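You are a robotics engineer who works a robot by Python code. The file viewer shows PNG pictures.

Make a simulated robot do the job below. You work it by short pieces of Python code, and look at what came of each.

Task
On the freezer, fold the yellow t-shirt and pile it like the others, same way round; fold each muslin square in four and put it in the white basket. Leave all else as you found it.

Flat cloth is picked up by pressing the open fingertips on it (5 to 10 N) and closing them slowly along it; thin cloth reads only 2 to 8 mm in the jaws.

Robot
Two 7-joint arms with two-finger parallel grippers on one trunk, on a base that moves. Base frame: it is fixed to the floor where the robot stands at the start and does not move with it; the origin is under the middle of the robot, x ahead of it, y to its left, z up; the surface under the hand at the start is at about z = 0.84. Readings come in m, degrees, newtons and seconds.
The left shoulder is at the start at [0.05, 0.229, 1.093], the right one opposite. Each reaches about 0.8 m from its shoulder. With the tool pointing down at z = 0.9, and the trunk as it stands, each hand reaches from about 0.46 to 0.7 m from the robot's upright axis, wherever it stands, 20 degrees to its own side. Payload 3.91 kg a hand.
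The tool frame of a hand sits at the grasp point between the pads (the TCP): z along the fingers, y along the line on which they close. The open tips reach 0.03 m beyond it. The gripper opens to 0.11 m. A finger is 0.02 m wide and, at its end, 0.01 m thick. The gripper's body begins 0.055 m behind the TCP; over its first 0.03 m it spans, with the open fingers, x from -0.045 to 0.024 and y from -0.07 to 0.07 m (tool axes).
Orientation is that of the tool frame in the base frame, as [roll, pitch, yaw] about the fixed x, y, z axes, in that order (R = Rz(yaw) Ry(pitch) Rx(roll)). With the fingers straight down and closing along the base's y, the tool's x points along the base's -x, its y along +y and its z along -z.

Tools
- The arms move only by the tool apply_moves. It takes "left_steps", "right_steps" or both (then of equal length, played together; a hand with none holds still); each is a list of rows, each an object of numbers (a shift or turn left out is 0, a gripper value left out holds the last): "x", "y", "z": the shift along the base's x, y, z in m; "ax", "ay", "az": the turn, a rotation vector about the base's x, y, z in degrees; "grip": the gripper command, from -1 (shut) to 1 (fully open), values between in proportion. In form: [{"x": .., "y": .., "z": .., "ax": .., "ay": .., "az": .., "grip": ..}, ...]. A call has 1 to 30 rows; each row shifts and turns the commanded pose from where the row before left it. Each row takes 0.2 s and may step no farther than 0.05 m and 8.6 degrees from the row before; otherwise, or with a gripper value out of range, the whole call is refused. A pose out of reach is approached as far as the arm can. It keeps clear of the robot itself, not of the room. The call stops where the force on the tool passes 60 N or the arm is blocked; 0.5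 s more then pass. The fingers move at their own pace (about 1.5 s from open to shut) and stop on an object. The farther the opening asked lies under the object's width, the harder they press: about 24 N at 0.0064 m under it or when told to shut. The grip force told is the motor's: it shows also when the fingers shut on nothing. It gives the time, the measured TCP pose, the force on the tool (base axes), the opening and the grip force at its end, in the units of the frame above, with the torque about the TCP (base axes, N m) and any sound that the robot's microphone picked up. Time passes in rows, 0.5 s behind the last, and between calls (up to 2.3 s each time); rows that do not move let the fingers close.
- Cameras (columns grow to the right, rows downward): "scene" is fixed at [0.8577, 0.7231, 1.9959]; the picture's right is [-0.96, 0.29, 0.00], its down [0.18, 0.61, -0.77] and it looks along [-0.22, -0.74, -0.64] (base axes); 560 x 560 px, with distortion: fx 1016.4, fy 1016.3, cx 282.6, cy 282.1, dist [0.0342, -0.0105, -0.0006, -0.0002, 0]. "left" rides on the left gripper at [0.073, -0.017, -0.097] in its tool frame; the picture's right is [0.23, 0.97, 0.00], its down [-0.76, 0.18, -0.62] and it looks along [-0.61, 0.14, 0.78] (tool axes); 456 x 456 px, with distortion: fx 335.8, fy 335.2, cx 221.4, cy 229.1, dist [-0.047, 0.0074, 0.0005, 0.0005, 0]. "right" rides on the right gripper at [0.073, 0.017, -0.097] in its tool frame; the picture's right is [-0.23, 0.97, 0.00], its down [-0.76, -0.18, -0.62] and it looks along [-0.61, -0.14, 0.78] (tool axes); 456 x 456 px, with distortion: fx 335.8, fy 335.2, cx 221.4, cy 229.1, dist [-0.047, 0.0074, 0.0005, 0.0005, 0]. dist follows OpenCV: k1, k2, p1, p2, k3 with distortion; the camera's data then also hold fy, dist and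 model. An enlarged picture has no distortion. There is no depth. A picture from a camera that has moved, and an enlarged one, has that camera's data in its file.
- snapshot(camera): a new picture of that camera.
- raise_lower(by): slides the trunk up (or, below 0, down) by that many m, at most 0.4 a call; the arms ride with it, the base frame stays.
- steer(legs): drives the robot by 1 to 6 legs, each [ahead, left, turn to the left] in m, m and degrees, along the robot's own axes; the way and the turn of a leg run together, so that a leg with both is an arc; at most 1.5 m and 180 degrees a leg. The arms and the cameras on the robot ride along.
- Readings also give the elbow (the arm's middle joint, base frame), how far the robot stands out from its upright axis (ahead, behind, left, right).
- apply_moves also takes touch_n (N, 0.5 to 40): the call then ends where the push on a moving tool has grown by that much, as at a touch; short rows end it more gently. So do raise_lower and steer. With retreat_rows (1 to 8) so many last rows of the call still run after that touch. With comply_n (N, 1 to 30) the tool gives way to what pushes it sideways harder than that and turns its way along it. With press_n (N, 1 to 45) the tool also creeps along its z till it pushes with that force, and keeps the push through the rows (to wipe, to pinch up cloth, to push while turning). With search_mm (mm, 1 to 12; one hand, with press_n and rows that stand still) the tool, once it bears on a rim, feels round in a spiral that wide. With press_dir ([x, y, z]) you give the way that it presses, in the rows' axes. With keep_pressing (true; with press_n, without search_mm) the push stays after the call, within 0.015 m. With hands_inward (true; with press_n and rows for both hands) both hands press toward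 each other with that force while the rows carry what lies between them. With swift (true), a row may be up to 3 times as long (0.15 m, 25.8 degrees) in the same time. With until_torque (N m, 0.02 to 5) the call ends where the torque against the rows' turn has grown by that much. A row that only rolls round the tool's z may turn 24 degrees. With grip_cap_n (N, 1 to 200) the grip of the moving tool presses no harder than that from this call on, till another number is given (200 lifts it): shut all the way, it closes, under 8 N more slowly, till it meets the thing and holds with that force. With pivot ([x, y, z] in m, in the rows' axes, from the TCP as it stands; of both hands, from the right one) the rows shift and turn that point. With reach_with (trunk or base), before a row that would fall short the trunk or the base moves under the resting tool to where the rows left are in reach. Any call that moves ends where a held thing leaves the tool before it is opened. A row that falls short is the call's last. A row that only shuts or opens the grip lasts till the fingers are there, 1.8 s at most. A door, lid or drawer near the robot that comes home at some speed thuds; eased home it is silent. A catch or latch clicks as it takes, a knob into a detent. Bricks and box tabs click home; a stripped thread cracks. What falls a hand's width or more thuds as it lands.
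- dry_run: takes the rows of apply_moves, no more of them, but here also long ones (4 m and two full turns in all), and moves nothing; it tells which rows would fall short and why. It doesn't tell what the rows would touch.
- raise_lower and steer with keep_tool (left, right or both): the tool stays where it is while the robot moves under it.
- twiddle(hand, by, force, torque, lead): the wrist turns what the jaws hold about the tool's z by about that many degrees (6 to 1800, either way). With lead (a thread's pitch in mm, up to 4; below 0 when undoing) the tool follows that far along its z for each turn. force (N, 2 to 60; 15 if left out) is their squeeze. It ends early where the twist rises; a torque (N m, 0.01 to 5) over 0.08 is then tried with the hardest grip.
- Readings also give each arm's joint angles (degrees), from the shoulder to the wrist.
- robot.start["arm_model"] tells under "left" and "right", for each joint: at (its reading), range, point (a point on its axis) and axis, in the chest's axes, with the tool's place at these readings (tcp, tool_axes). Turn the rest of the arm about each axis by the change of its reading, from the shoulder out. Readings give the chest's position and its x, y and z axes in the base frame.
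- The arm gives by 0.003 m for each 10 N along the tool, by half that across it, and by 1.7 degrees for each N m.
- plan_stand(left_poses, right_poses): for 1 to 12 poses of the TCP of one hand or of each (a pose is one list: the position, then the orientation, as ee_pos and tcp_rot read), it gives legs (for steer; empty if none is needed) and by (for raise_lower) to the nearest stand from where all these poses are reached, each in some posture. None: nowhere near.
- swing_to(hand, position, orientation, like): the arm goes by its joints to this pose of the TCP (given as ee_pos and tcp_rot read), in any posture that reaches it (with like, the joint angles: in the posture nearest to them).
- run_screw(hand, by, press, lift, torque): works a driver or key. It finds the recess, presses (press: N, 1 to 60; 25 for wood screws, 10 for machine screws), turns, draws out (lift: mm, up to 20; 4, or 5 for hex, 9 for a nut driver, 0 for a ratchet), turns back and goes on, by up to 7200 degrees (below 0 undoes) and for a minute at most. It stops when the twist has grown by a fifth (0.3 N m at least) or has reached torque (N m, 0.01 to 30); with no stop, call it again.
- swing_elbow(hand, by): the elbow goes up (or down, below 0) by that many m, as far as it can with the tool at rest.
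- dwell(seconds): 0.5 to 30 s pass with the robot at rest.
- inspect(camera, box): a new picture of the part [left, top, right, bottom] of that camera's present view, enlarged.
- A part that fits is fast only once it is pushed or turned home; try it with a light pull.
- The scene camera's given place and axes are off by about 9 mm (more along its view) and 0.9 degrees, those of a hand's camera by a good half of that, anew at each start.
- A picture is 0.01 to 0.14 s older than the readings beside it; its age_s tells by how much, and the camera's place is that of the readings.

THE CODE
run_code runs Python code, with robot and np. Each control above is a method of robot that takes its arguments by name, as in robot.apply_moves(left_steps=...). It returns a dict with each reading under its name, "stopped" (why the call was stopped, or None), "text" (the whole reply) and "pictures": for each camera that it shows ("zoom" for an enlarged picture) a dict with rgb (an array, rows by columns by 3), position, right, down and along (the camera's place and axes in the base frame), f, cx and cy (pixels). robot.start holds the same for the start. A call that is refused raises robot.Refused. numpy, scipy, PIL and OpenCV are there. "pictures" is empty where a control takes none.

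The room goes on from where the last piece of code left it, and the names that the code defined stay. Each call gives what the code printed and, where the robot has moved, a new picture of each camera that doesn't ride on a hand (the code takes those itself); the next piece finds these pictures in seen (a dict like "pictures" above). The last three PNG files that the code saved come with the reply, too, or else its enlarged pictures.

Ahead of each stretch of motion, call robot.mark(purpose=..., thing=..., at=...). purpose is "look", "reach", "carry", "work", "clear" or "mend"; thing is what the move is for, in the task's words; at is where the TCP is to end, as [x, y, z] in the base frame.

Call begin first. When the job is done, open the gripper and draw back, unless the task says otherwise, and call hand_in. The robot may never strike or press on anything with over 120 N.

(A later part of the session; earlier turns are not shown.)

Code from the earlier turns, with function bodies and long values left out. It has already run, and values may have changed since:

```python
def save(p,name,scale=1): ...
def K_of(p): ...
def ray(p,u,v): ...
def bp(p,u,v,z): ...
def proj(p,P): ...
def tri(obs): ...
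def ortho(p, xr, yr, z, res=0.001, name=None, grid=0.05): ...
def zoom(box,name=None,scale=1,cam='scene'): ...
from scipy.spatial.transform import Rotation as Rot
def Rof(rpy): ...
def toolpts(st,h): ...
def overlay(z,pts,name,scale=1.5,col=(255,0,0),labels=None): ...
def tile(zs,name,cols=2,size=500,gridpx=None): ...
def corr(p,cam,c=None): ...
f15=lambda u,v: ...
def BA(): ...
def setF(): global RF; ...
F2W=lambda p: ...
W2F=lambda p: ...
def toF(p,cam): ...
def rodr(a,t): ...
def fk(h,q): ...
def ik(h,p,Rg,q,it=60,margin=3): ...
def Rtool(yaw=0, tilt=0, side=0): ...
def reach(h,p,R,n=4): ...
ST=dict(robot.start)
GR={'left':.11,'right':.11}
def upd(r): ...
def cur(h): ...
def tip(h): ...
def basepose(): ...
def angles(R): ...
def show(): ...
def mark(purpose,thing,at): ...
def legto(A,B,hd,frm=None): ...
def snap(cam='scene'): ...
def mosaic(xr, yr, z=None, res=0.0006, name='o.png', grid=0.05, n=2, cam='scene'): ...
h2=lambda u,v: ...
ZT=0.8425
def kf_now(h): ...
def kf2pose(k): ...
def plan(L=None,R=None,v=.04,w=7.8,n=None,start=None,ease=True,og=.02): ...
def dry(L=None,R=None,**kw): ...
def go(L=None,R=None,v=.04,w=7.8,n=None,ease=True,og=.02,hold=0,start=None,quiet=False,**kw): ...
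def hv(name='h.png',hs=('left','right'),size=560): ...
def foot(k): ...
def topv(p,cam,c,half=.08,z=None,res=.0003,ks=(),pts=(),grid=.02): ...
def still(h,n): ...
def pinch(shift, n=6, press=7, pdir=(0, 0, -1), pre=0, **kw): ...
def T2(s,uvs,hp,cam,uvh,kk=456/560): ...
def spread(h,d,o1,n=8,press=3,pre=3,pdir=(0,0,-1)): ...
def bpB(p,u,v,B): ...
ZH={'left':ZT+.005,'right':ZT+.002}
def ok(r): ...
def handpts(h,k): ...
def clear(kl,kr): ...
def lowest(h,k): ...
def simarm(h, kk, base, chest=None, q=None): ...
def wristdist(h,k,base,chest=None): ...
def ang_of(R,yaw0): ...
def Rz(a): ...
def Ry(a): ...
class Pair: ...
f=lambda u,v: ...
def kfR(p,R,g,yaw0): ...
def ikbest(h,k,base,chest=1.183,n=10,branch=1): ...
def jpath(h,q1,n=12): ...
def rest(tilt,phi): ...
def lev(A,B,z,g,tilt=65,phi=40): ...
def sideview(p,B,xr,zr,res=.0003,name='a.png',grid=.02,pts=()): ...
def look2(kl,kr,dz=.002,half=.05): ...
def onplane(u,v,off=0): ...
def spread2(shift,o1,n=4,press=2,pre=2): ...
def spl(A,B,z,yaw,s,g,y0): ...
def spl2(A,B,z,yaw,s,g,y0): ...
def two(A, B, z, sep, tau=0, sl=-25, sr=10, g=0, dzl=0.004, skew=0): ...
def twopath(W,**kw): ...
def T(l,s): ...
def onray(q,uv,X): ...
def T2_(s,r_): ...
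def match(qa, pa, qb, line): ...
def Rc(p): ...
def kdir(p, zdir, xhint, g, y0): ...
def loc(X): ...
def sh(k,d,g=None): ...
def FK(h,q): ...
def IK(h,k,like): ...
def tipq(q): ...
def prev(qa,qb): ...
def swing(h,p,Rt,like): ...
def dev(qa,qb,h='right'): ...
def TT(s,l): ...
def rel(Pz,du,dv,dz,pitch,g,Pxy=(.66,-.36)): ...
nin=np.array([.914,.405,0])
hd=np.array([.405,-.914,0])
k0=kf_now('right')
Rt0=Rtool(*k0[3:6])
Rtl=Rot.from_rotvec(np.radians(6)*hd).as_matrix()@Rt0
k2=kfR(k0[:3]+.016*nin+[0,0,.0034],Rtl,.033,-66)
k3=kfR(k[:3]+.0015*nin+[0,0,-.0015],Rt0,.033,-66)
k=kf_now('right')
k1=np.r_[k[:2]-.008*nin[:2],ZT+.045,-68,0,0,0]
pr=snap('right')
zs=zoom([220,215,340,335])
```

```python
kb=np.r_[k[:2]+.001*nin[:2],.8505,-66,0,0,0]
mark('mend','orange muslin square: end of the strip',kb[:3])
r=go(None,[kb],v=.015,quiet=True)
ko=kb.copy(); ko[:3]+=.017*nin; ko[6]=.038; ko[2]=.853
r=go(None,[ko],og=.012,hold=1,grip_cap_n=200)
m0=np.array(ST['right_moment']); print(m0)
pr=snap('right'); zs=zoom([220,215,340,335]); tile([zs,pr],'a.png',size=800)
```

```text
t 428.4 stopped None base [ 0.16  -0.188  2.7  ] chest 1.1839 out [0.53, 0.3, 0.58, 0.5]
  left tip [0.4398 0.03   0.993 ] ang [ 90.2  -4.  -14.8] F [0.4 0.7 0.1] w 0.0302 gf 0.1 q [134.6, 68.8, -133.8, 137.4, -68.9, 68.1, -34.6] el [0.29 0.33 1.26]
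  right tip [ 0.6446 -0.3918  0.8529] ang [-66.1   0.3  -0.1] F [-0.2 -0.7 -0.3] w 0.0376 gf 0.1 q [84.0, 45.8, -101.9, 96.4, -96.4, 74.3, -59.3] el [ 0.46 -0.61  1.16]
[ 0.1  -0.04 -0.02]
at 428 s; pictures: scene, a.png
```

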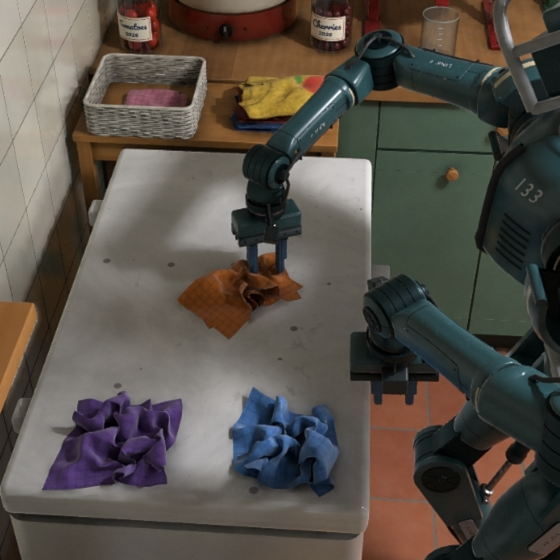

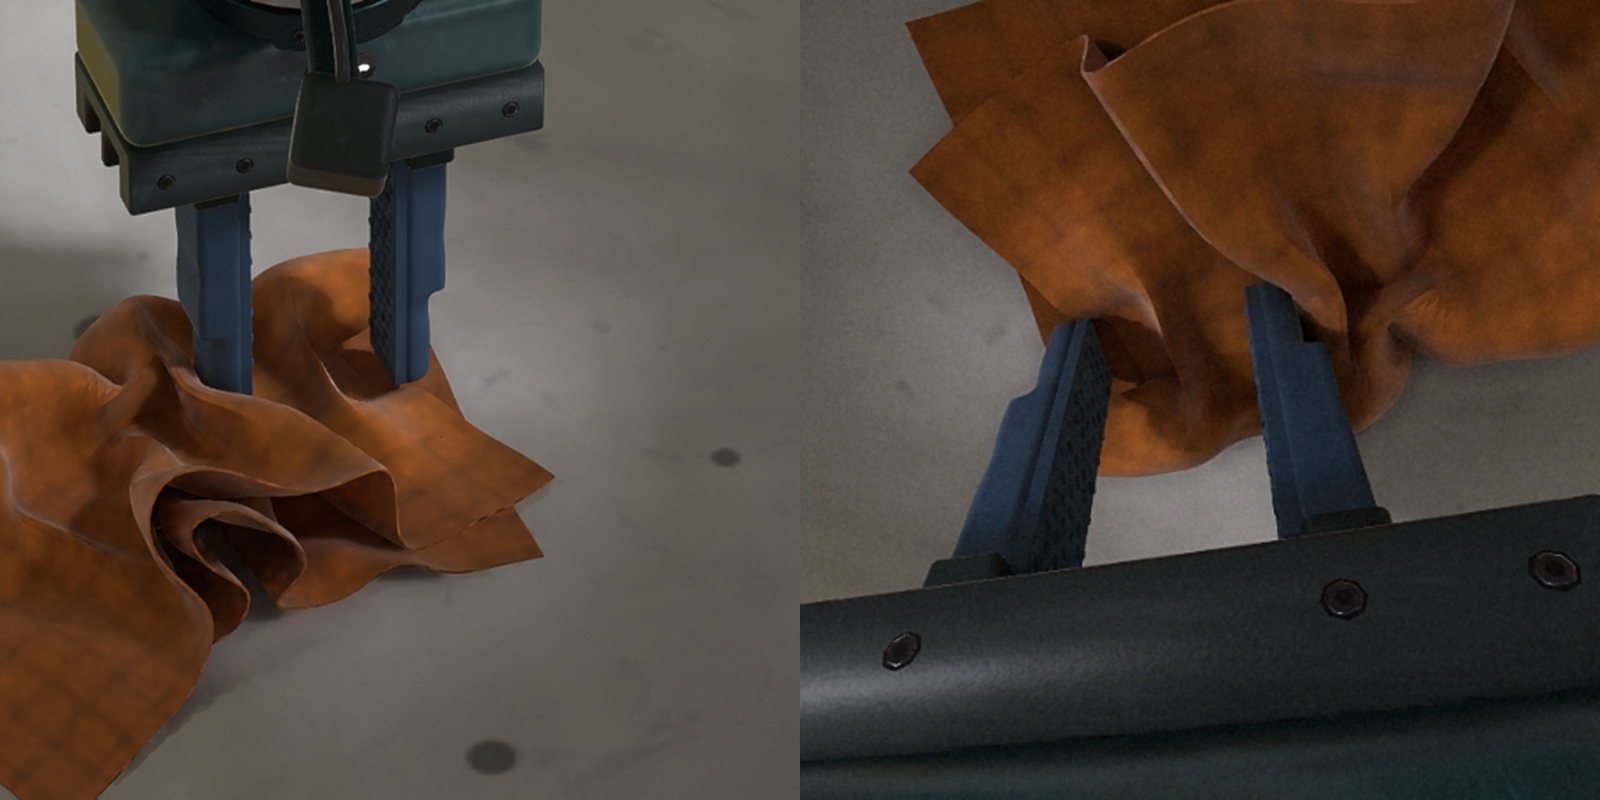

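```python
k=kf_now('right'); ka=np.r_[k[:2],ZT+.05,-66,0,0,.038]; kb=np.array([.60,-.385,ZT+.075,-105,0,5,.032])
assert ok(dry(None,[ka,kb]))
mark('mend','orange muslin square: upper corners',kb[:3])
r=go(None,[ka,kb],hold=1)
q,im=mosaic((.52,.84),(-.50,-.17),res=.0004,z=ZT+.004,grid=.02)
pr=snap('right'); im=topv(pr,'right',(.61,-.36),z=ZH['right']+.003,half=.08,res=.0002,grid=.01); zs=zoom([170,225,320,375]); tile([zs,im],'a.png',size=800)
```

```text
N 11 every row is in reach
t 431.0 stopped None base [ 0.16  -0.188  2.7  ] chest 1.1837 out [0.49, 0.3, 0.58, 0.53]
  left tip [0.4398 0.03   0.9929] ang [ 90.2  -4.  -14.8] F [ 0.3  0.6 -0.1] w 0.0302 gf 0.1 q [134.6, 68.8, -133.8, 137.4, -68.9, 68.1, -34.6] el [0.29 0.33 1.26]
  right tip [ 0.6001 -0.3849  0.9176] ang [-1.047e+02  1.000e-01  5.000e+00] F [-0.1 -0.4 -0.3] w 0.0317 gf 0.0 q [89.4, 54.5, -98.0, 110.5, -90.8, 77.9, -16.7] el [ 0.43 -0.65  1.18]
at 431 s; pictures: scene, o.png, a.png
```

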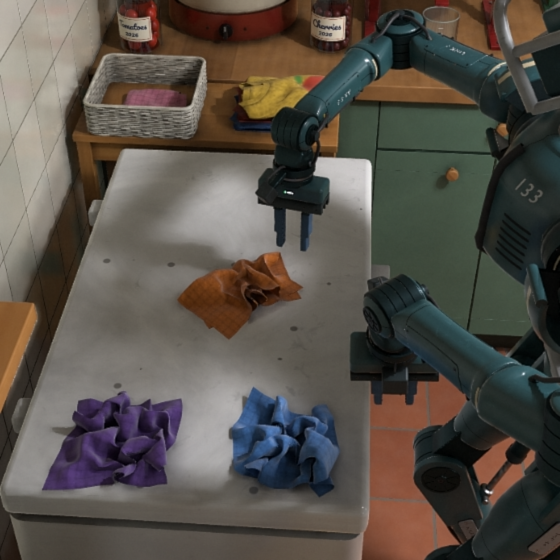

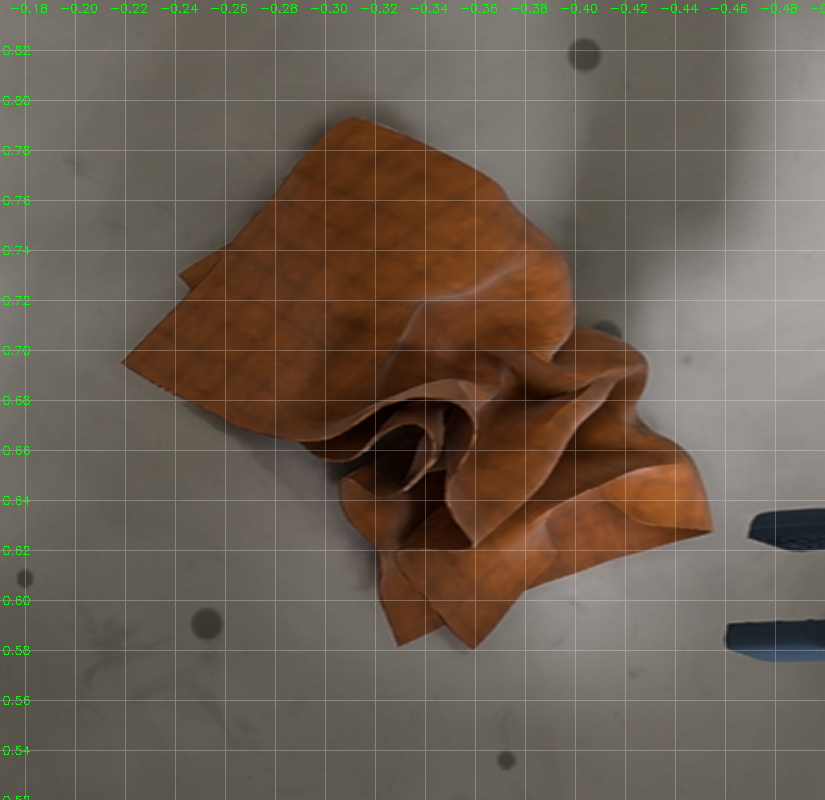

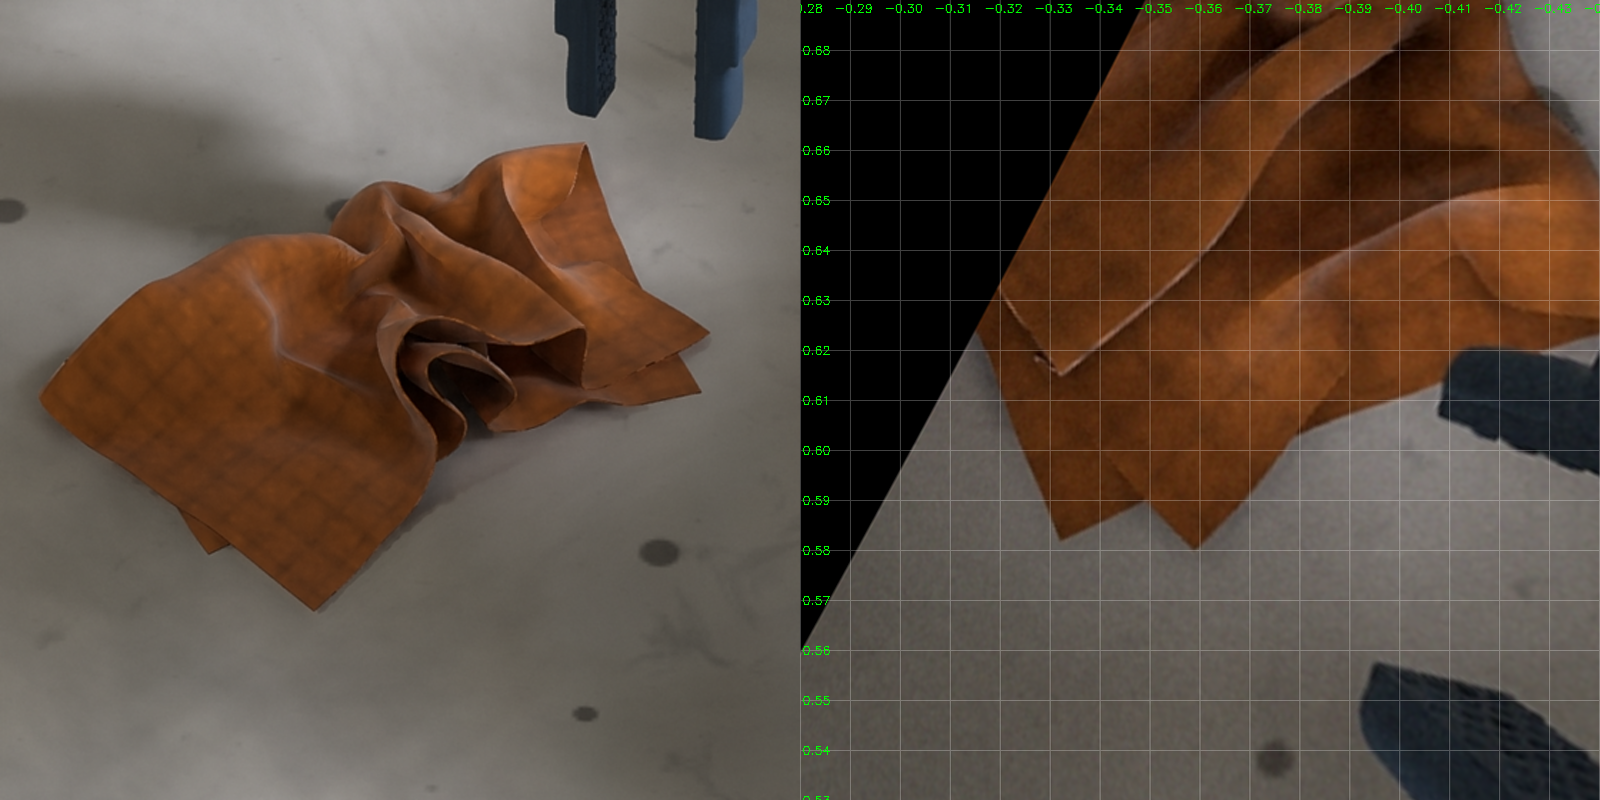

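```python
for sl,sr in ((-12,22),(-18,20),(-8,25)):
    kl=spl(.706,-.2454,.8545,-41,sl,.031,90); kr=spl(.606,-.3656,.849,-41,sr,.031,-90)
    kl1=sh(kl,[0,0,.04]); kr1=sh(kr,[0,0,.04])
    lm=np.array([.60,-.12,ZT+.13,68,-2,-14,.031]); rm=(kf_now('right')+kr1)/2
    print(sl,sr,round(clear(kl,kr),3),round(clear(lm,rm),3)); r=dry([lm,kl1,kl],[rm,kr1,kr])
```

```text
-12 22 0.032 0.143
N 13 every row is in reach
-18 20 0.043 0.142
N 13 every row is in reach
-8 25 0.03 0.145
N 13 every row is in reach
at 431 s; pictures: scene
```

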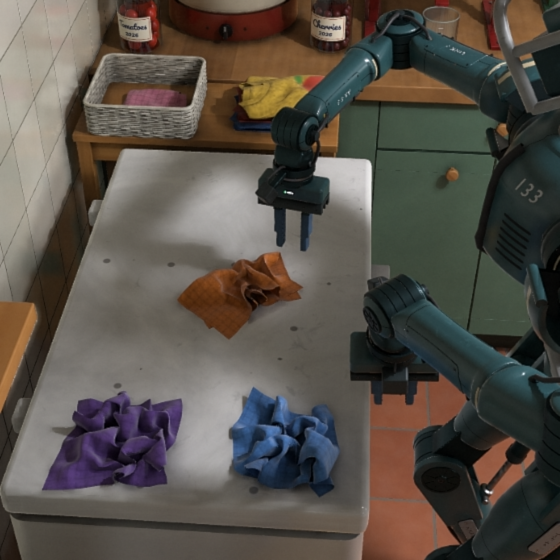

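```python
sl,sr=-17,20
kl=spl(.706,-.2454,.8545,-41,sl,.031,90); kr=spl(.606,-.3656,.849,-41,sr,.031,-90)
kl1=sh(kl,[0,0,.035]); kr1=sh(kr,[0,0,.035]); rm=(kf_now('right')+kr1)/2
mark('reach','orange muslin square: two corners',kl[:3])
r=go([lm,kl1],[rm,kr1],hold=1)
pl,pr=look2(kl,kr,half=.06)
M0={h:(np.array(ST[h+'_moment']),np.array(ST[h+'_wrist_force'])) for h in('left','right')}; print(M0)
```

```text
t 434.0 stopped None base [ 0.16  -0.188  2.7  ] chest 1.1838 out [0.64, 0.3, 0.3, 0.55]
  left tip [ 0.7055 -0.2453  0.889 ] ang [ 49.9 -11.3 -13.2] F [-0.1  0.3 -0.2] w 0.0302 gf 0.1 q [85.5, -13.0, -107.9, 27.2, -59.3, 80.2, -97.7] el [ 0.5  -0.03  1.16]
  right tip [ 0.6052 -0.3661  0.8842] ang [-129.2   12.9   15.6] F [-0.  -0.2  0. ] w 0.0317 gf 0.1 q [80.8, 61.3, -97.6, 118.4, -106.1, 58.8, 13.9] el [ 0.4  -0.67  1.16]
{'left': (array([-0.01,  0.01,  0.02]), array([ 0. ,  0.3, -0.2])), 'right': (array([ 0.04, -0.01,  0.01]), array([-0.1, -0.2,  0. ]))}
at 434 s; pictures: scene, h.png, a.png
```

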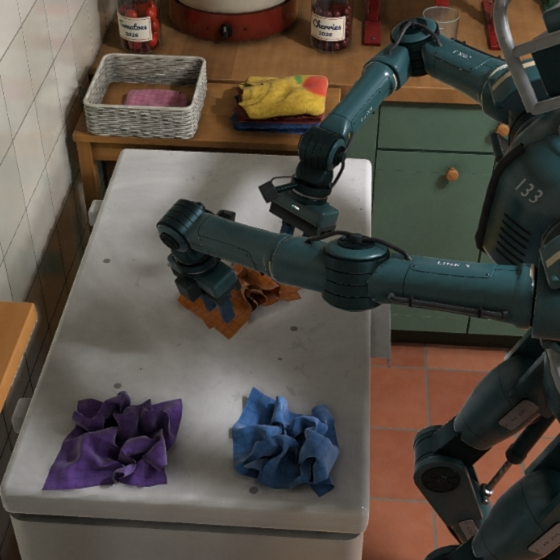

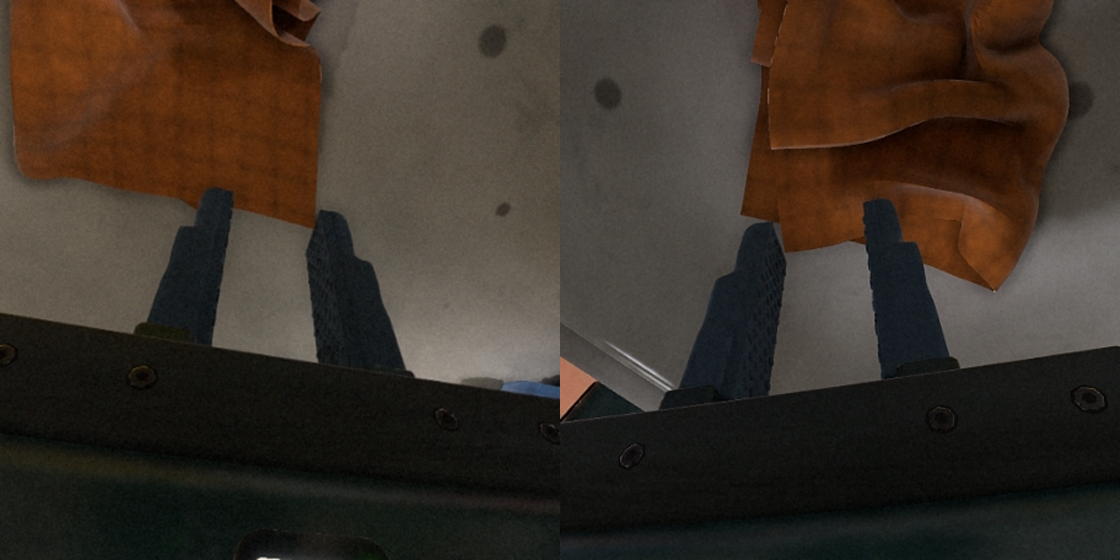

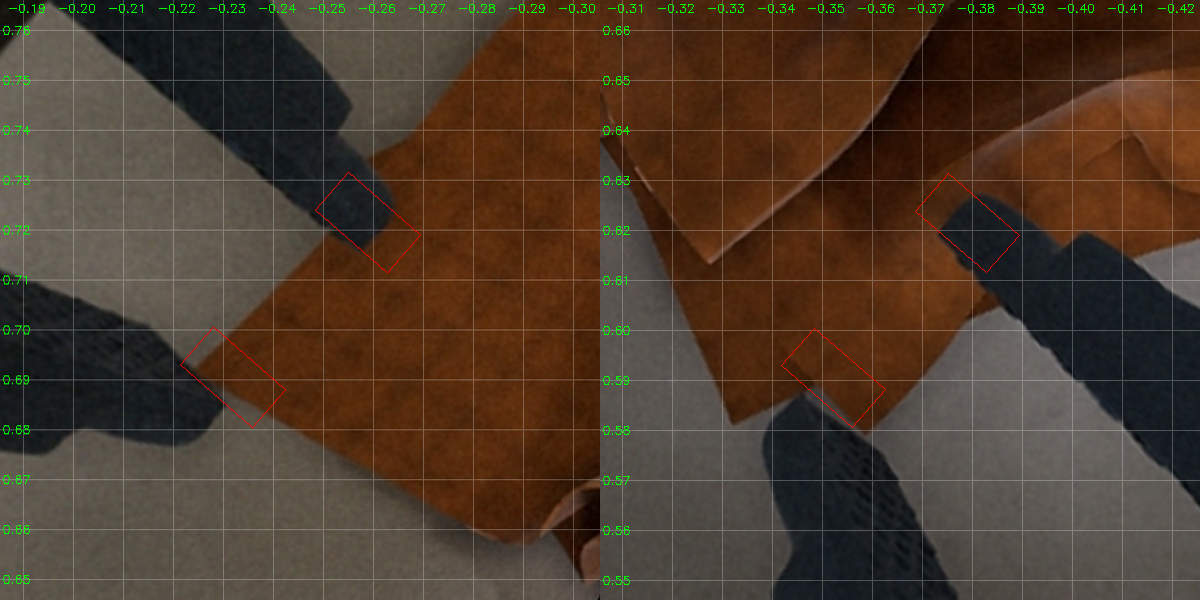

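```python
kl=sh(kl,[-.0032,-.0066,.001]); kr=sh(kr,[.0023,.0008,.001])
assert ok(dry([kl],[kr]))
r=go([kl],[kr],v=.02,quiet=True)
def bal(h):
    p,R_=kf2pose(kf_now(h)); M=W2F(np.array(ST[h+'_moment'])-M0[h][0]); Fo=W2F(np.array(ST[h+'_wrist_force'])-M0[h][1])
    Mt=M-np.cross(.03*R_[:,2],Fo)   # about the point between the tips
    y=R_[:,1]; ax=np.cross(y,[0,0,1.]); ax/=np.linalg.norm(ax)
    off=(Mt@ax)/max(Fo[2],1e-3)
    print(h,'Fz',round(Fo[2],1),'centre of pressure along tool y',round(off,4),'finger at',round(GR[h]/2+.005,4),'y',np.round(y,2)); return off,ax
def press(hs,n=3,f=7,**kw):
    r=upd(robot.apply_moves(**{h+'_steps':still(h,n) for h in hs},press_n=f,press_dir=[0,0,-1],**kw)); return r
r=press(('left','right'),3,grip_cap_n=200); show()
for h in('left','right'): bal(h)
pl,pr=hv()
```

```text
N 1 every row is in reach
t 435.7 stopped None base [ 0.16  -0.188  2.7  ] chest 1.1831 out [0.64, 0.3, 0.3, 0.55]
  left tip [ 0.7033 -0.2526  0.8534] ang [ 50.4 -10.5 -13. ] F [-1.2  1.7  9.1] w 0.0299 gf 0.1 q [80.7, -17.4, -109.0, 19.2, -60.6, 78.6, -100.6] el [ 0.49 -0.06  1.13]
  right tip [ 0.6093 -0.3645  0.8511] ang [-128.9   13.2   15.5] F [-0.4 -1.2  6.5] w 0.0317 gf 0.7 q [79.0, 59.1, -101.4, 115.1, -109.8, 54.0, 14.5] el [ 0.41 -0.66  1.15]
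left Fz 9.3 centre of pressure along tool y -0.019 finger at 0.0205 y [-0.76  0.65 -0.01]
right Fz 6.5 centre of pressure along tool y 0.014 finger at 0.0205 y [ 0.76 -0.65  0.  ]
at 436 s; pictures: scene, h.png
```

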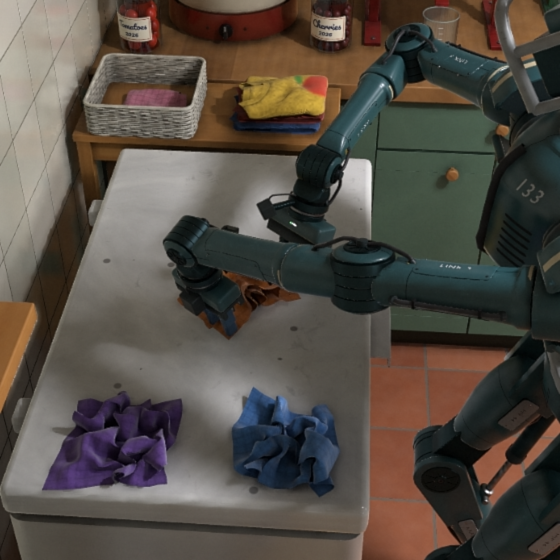

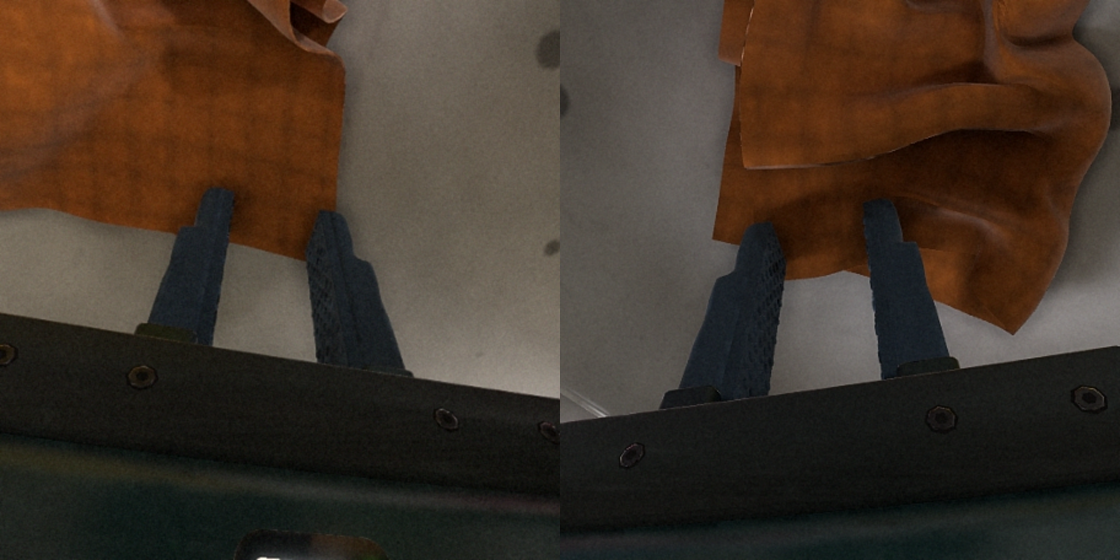

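```python
def level(d,f=7,n=2):
    out={}
    for h,deg in d.items():
        p,R_=kf2pose(kf_now(h)); ax=np.cross(R_[:,1],[0,0,1.]); ax/=np.linalg.norm(ax); rv=F2W(ax*deg)
        dv=F2W(-np.cross(ax*np.radians(deg),.03*R_[:,2]))
        out[h+'_steps']=[dict(x=float(dv[0]),y=float(dv[1]),z=float(dv[2]),ax=float(rv[0]),ay=float(rv[1]),az=float(rv[2]),grip=GR[h]/.055-1)]+still(h,n)
    r=upd(robot.apply_moves(**out,press_n=f,press_dir=[0,0,-1]))
    return [bal(h) for h in d]
level({'left':-1.3,'right':1.0}); show()
```

```text
left Fz 7.9 centre of pressure along tool y 0.0032 finger at 0.0205 y [-0.76  0.65 -0.02]
right Fz 6.6 centre of pressure along tool y -0.0105 finger at 0.0205 y [ 0.75 -0.66  0.02]
t 436.5 stopped None base [ 0.16  -0.188  2.7  ] chest 1.1828 out [0.63, 0.3, 0.3, 0.55]
  left tip [ 0.7034 -0.2528  0.8534] ang [ 50.2  -9.9 -13.4] F [-1.   0.6  7.7] w 0.0302 gf 0.1 q [81.5, -15.1, -108.9, 24.1, -60.8, 76.6, -98.7] el [ 0.5  -0.05  1.13]
  right tip [ 0.6095 -0.3645  0.8511] ang [-129.2   14.    14.7] F [-0.3 -1.4  6.6] w 0.0317 gf 0.0 q [79.0, 58.9, -101.5, 115.9, -111.7, 54.6, 16.4] el [ 0.41 -0.66  1.15]
at 437 s; pictures: scene
```

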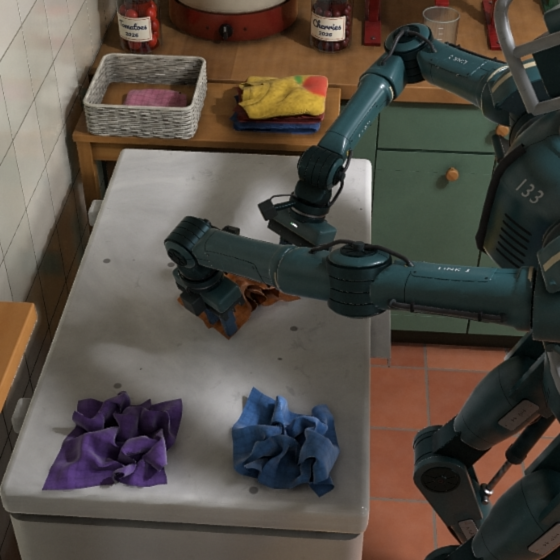

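```python
mark('work','orange muslin square: take two corners',kl[:3]+[0,0,.04])
r=pinch({'left':(0,0),'right':(0,0)},n=4,pre=0,press=7)
pl,pr=hv()
```

```text
t 443.5 stopped None base [ 0.16  -0.188  2.7  ] chest 1.1828 out [0.63, 0.3, 0.3, 0.55]
  left tip [ 0.7036 -0.2528  0.8534] ang [ 50.5  -9.8 -13.6] F [-0.9  1.   7. ] w 0.002 gf 24.2 q [81.5, -15.0, -108.8, 24.2, -60.8, 76.5, -98.5] el [ 0.5  -0.04  1.13]
  right tip [ 0.6097 -0.3646  0.8512] ang [-129.1   14.2   15. ] F [ 0.6 -1.5  7. ] w 0.0061 gf 2.8 q [78.8, 59.0, -101.4, 115.9, -111.8, 54.4, 16.2] el [ 0.41 -0.66  1.15]
at 444 s; pictures: scene, h.png
```

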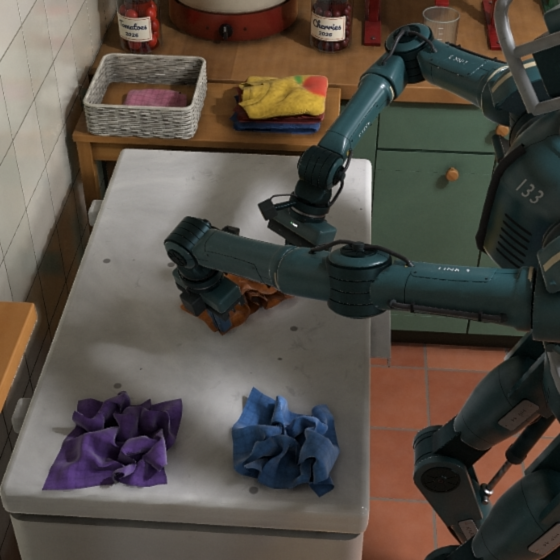

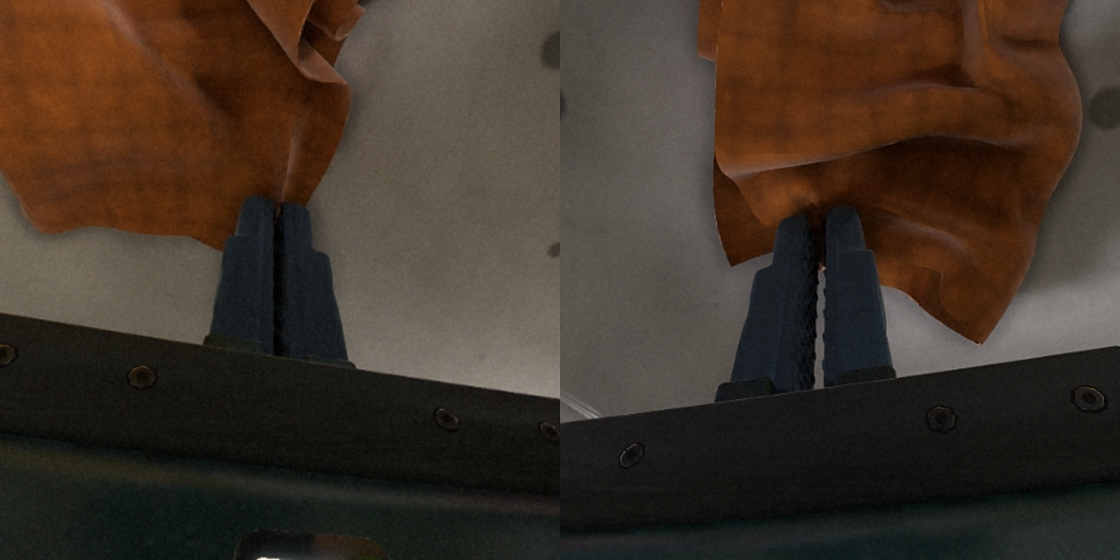

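```python
kl1=sh(kf_now('left'),[-.003,0,.04]); kr1=sh(kf_now('right'),[0,0,.04])
r=go([kl1],[kr1],v=.02,hold=2,grip_cap_n=20)
pl,pr=hv(); z=zoom([170,215,340,385],'z.png')
```

```text
t 445.0 stopped None base [ 0.16  -0.188  2.7  ] chest 1.1829 out [0.63, 0.3, 0.3, 0.55]
  left tip [ 0.7004 -0.2524  0.8899] ang [ 50.5  -9.9 -13.6] F [-0.3  0.5  0.1] w 0.002 gf 24.8 q [86.7, -10.8, -107.6, 34.0, -60.5, 77.1, -93.2] el [ 0.5  -0.02  1.16]
  right tip [ 0.6087 -0.3648  0.8869] ang [-129.3   13.7   14.9] F [ 0.2 -0.5 -0.3] w 0.0018 gf 24.2 q [82.4, 60.6, -98.7, 118.6, -107.0, 59.1, 15.4] el [ 0.4  -0.67  1.16]
at 445 s; pictures: scene, h.png, z.png
```

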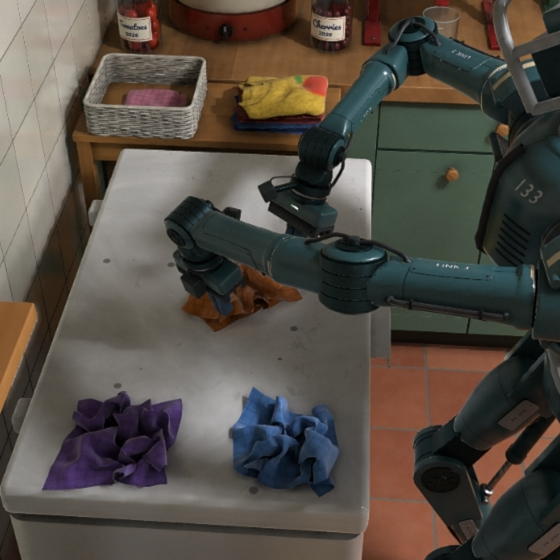

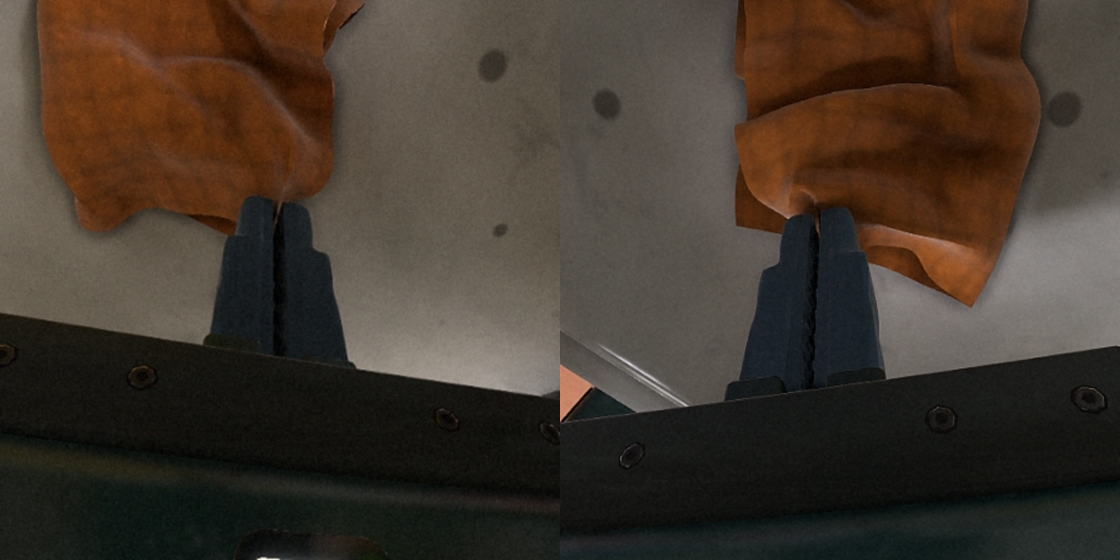

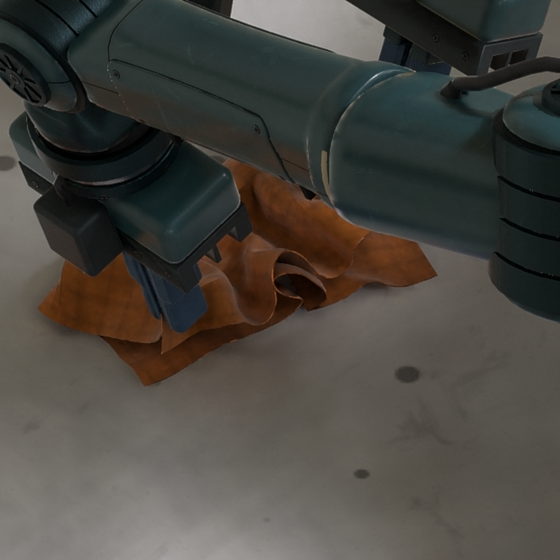

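```python
def twor(A,B,z,sep,ang,tau=0,sl=-20,sr=15):
    out=[]
    for h,sg,s,y0 in(('left',1,sl,90),('right',-1,sr,-90)):
        zz=ZT+z+.0025+(.004 if h=='left' else 0)+.01*abs(np.sin(np.radians(s)))
        out.append(kfR(np.array([A,B,zz])+Rz(ang)@np.array([0,sg*sep/2,0]),Rz(ang)@Ry(-tau)@Rtool(y0,0,s),0,y0))
    return out
X=[twor(.65,-.305,.11,.175,-32,0,-18,18),twor(.635,-.29,.20,.193,-14,3,-20,15),twor(.62,-.275,.265,.198,0,5,-20,15)]
Lk=[x[0] for x in X]; Rk=[x[1] for x in X]; print([round(clear(*x),3) for x in X])
assert ok(dry(Lk,Rk))
mark('work','orange muslin square: lift and spread',Lk[-1][:3])
r=go(Lk,Rk,v=.03,hold=2)
pl,pr=hv(); z=zoom([170,170,400,400],'z.png')
```

```text
[np.float64(0.056), np.float64(0.071), np.float64(0.076)]
N 8 every row is in reach
t 447.7 stopped None base [ 0.16  -0.188  2.7  ] chest 1.1837 out [0.51, 0.3, 0.4, 0.54]
  left tip [ 0.6196 -0.1763  1.1173] ang [ 88.    4.6 -20. ] F [ 0.1  0.5 -0.5] w 0.002 gf 24.0 q [121.3, 23.3, -105.4, 93.4, -56.3, 66.9, -29.7] el [0.45 0.16 1.33]
  right tip [ 0.6197 -0.3739  1.1132] ang [-88.6   4.8  14.9] F [ 0.3 -0.1 -0.6] w 0.0018 gf 23.9 q [105.6, 55.4, -83.7, 104.6, -71.5, 91.1, -35.7] el [ 0.42 -0.65  1.24]
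at 448 s; pictures: scene, h.png, z.png
```

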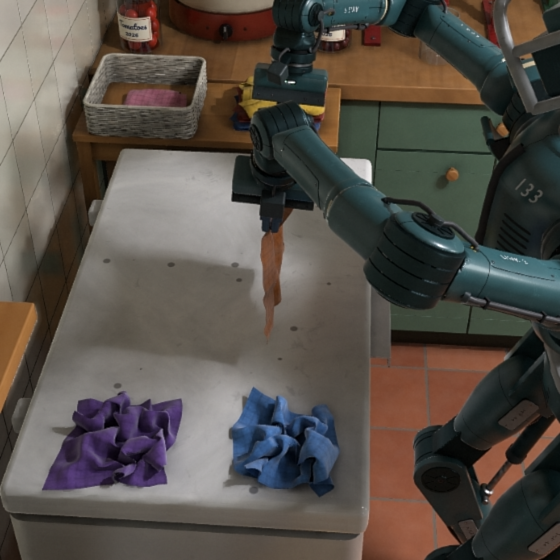

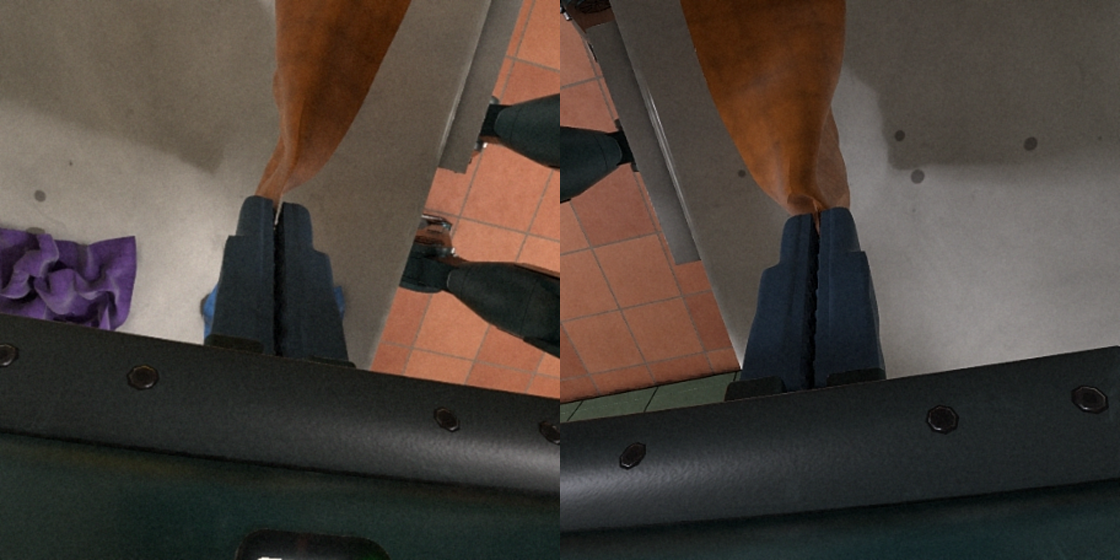

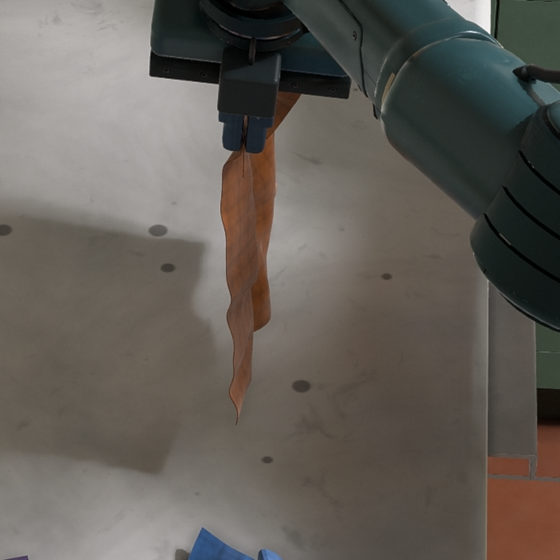

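```python
SP=dict(sl=-20,sr=15)
W1=[(.53,-.275,.252,.204,0),(.45,-.275,.243,.208,-7),(.425,-.275,.222,.209,-11),(.428,-.275,.193,.209,-10)]
L1,R1=twopath(W1,**SP)
assert ok(dry(L1,R1))
mark('work','orange muslin square: lay it out flat',L1[-1][:3])
r=go(L1,R1,v=.03,hold=2)
pl,pr=hv()
```

```text
N 7 every row is in reach
t 452.0 stopped None base [ 0.16  -0.188  2.7  ] chest 1.1842 out [0.36, 0.3, 0.44, 0.58]
  left tip [ 0.4278 -0.1704  1.0452] ang [ 93.4  -9.3 -20.3] F [0.1 0.5 0.2] w 0.002 gf 24.2 q [122.7, 30.7, -108.2, 128.3, -54.9, 54.0, -6.9] el [0.43 0.19 1.33]
  right tip [ 0.4283 -0.3794  1.0398] ang [-92.5  -9.8  15.3] F [ 0.1 -0.5 -0.6] w 0.0018 gf 23.9 q [100.6, 74.2, -85.4, 138.6, -62.0, 87.0, -20.2] el [ 0.34 -0.7   1.2 ]
at 452 s; pictures: scene, h.png
```

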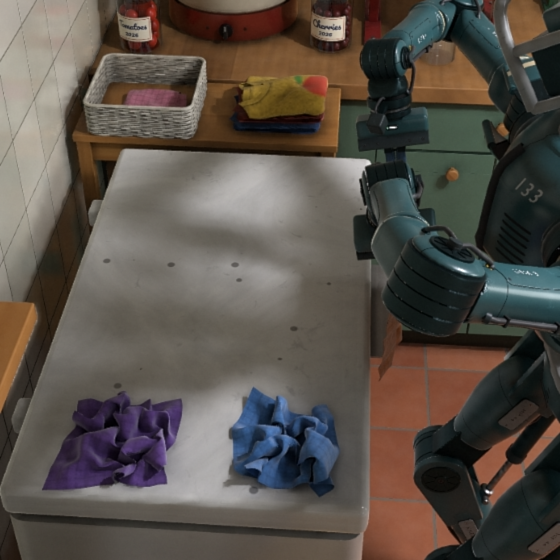

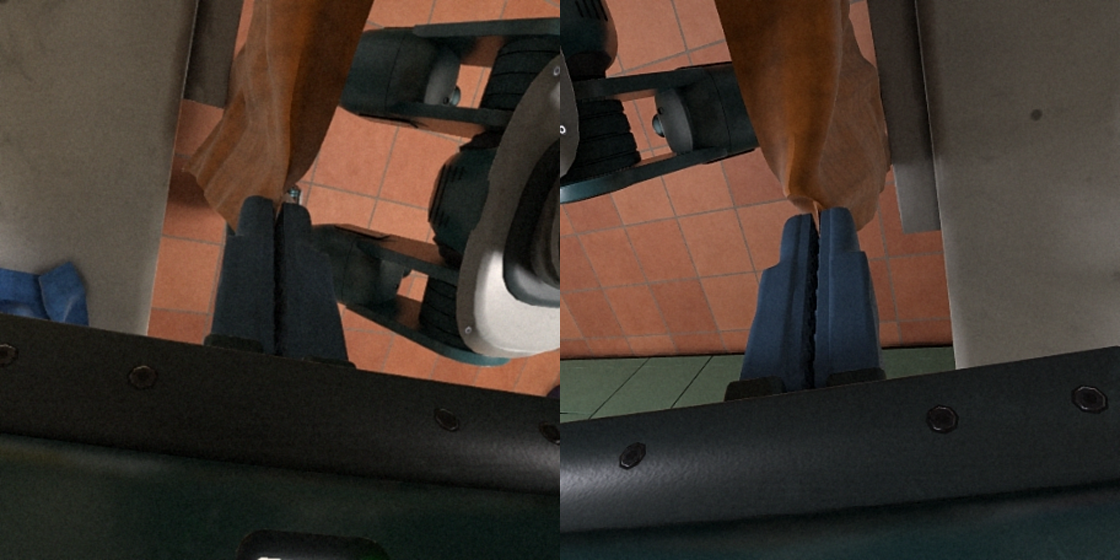

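```python
W2=[(.465,-.275,.182,.211,-4),(.525,-.275,.163,.213,3),(.60,-.275,.13,.214,10),(.675,-.275,.097,.214,14)]
L2,R2=twopath(W2,skew=.004,**SP)
assert ok(dry(L2,R2))
mark('work','orange muslin square: lay it out flat',L2[-1][:3])
r=go(L2,R2,v=.025,hold=2)
pl,pr=hv()
q,im=mosaic((.44,.84),(-.5,-.05),res=.0005)
```

```text
N 8 every row is in reach
t 456.2 stopped None base [ 0.16  -0.188  2.7  ] chest 1.1839 out [0.56, 0.3, 0.4, 0.54]
  left tip [ 0.6767 -0.1683  0.9492] ang [ 85.   13.3 -21. ] F [ 0.5  0.5 -0.1] w 0.002 gf 24.1 q [106.6, 21.1, -118.4, 93.6, -78.6, 43.0, -27.4] el [0.48 0.15 1.26]
  right tip [ 0.6727 -0.3826  0.9449] ang [-86.3  13.4  15.4] F [ 0.2 -0.3 -0.3] w 0.0018 gf 24.0 q [88.2, 57.4, -93.7, 105.4, -93.3, 64.9, -40.8] el [ 0.42 -0.66  1.18]
at 456 s; pictures: scene, h.png, o.png
```

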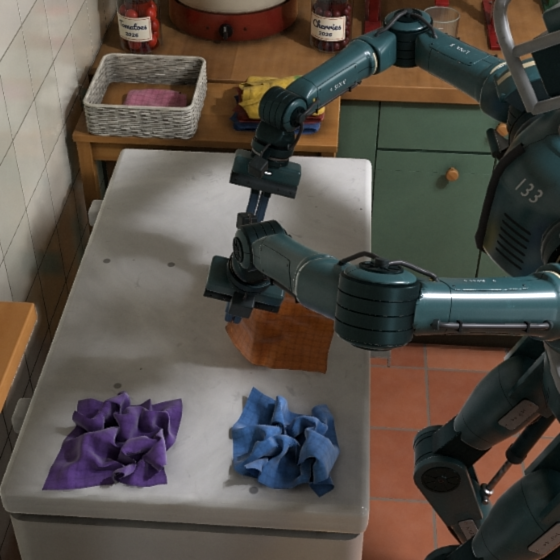

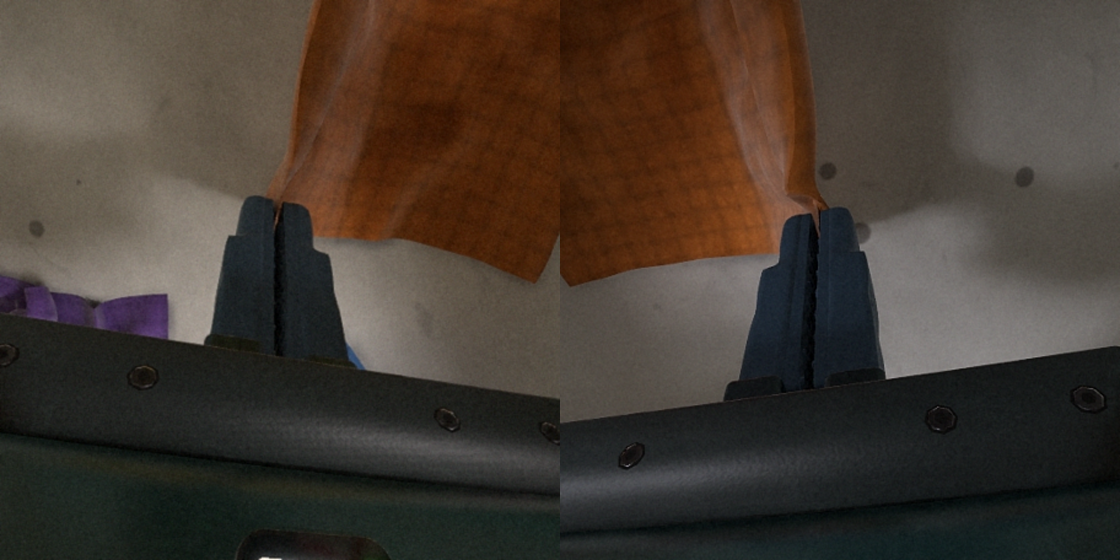

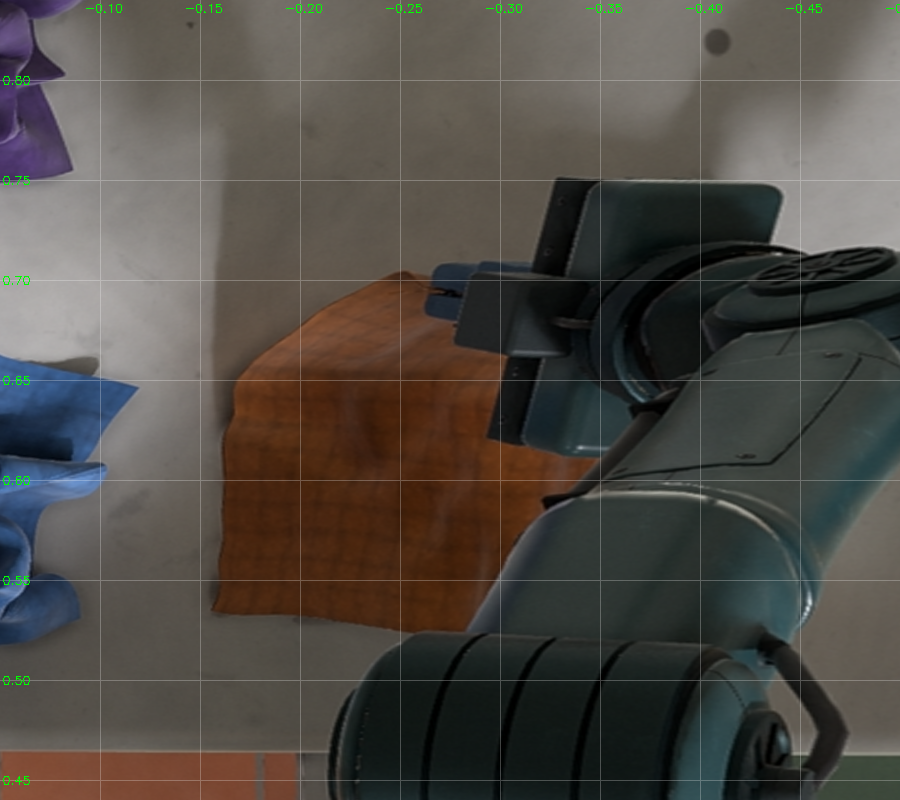

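```python
W3=[(.64,-.277,.087,.214,14),(.60,-.279,.067,.214,14),(.572,-.28,.043,.214,13)]
L3,R3=twopath(W3,skew=.008,**SP)
kl,kr=two(.54,-.28,.007,.214,10,skew=.008,**SP)
assert ok(dry(L3+[kl],R3+[kr]))
mark('work','orange muslin square: first fold',kl[:3])
r=go(L3,R3,v=.02,hold=1)
pl,pr=look2(kl,kr,half=.07)
```

```text
N 6 every row is in reach
t 458.0 stopped None base [ 0.16  -0.188  2.7  ] chest 1.1829 out [0.46, 0.3, 0.39, 0.57]
  left tip [ 0.5768 -0.1727  0.8955] ang [ 85.5  12.2 -20.5] F [ 0.4  0.7 -0.6] w 0.002 gf 23.6 q [109.1, 19.9, -128.0, 113.7, -101.8, 34.3, 3.6] el [0.48 0.14 1.27]
  right tip [ 0.5677 -0.3868  0.8906] ang [-86.4  12.9  15.5] F [ 0.3 -0.4 -0.6] w 0.0018 gf 23.7 q [80.7, 69.1, -97.8, 126.6, -107.4, 59.3, -28.5] el [ 0.36 -0.69  1.16]
at 458 s; pictures: scene, h.png, a.png
```

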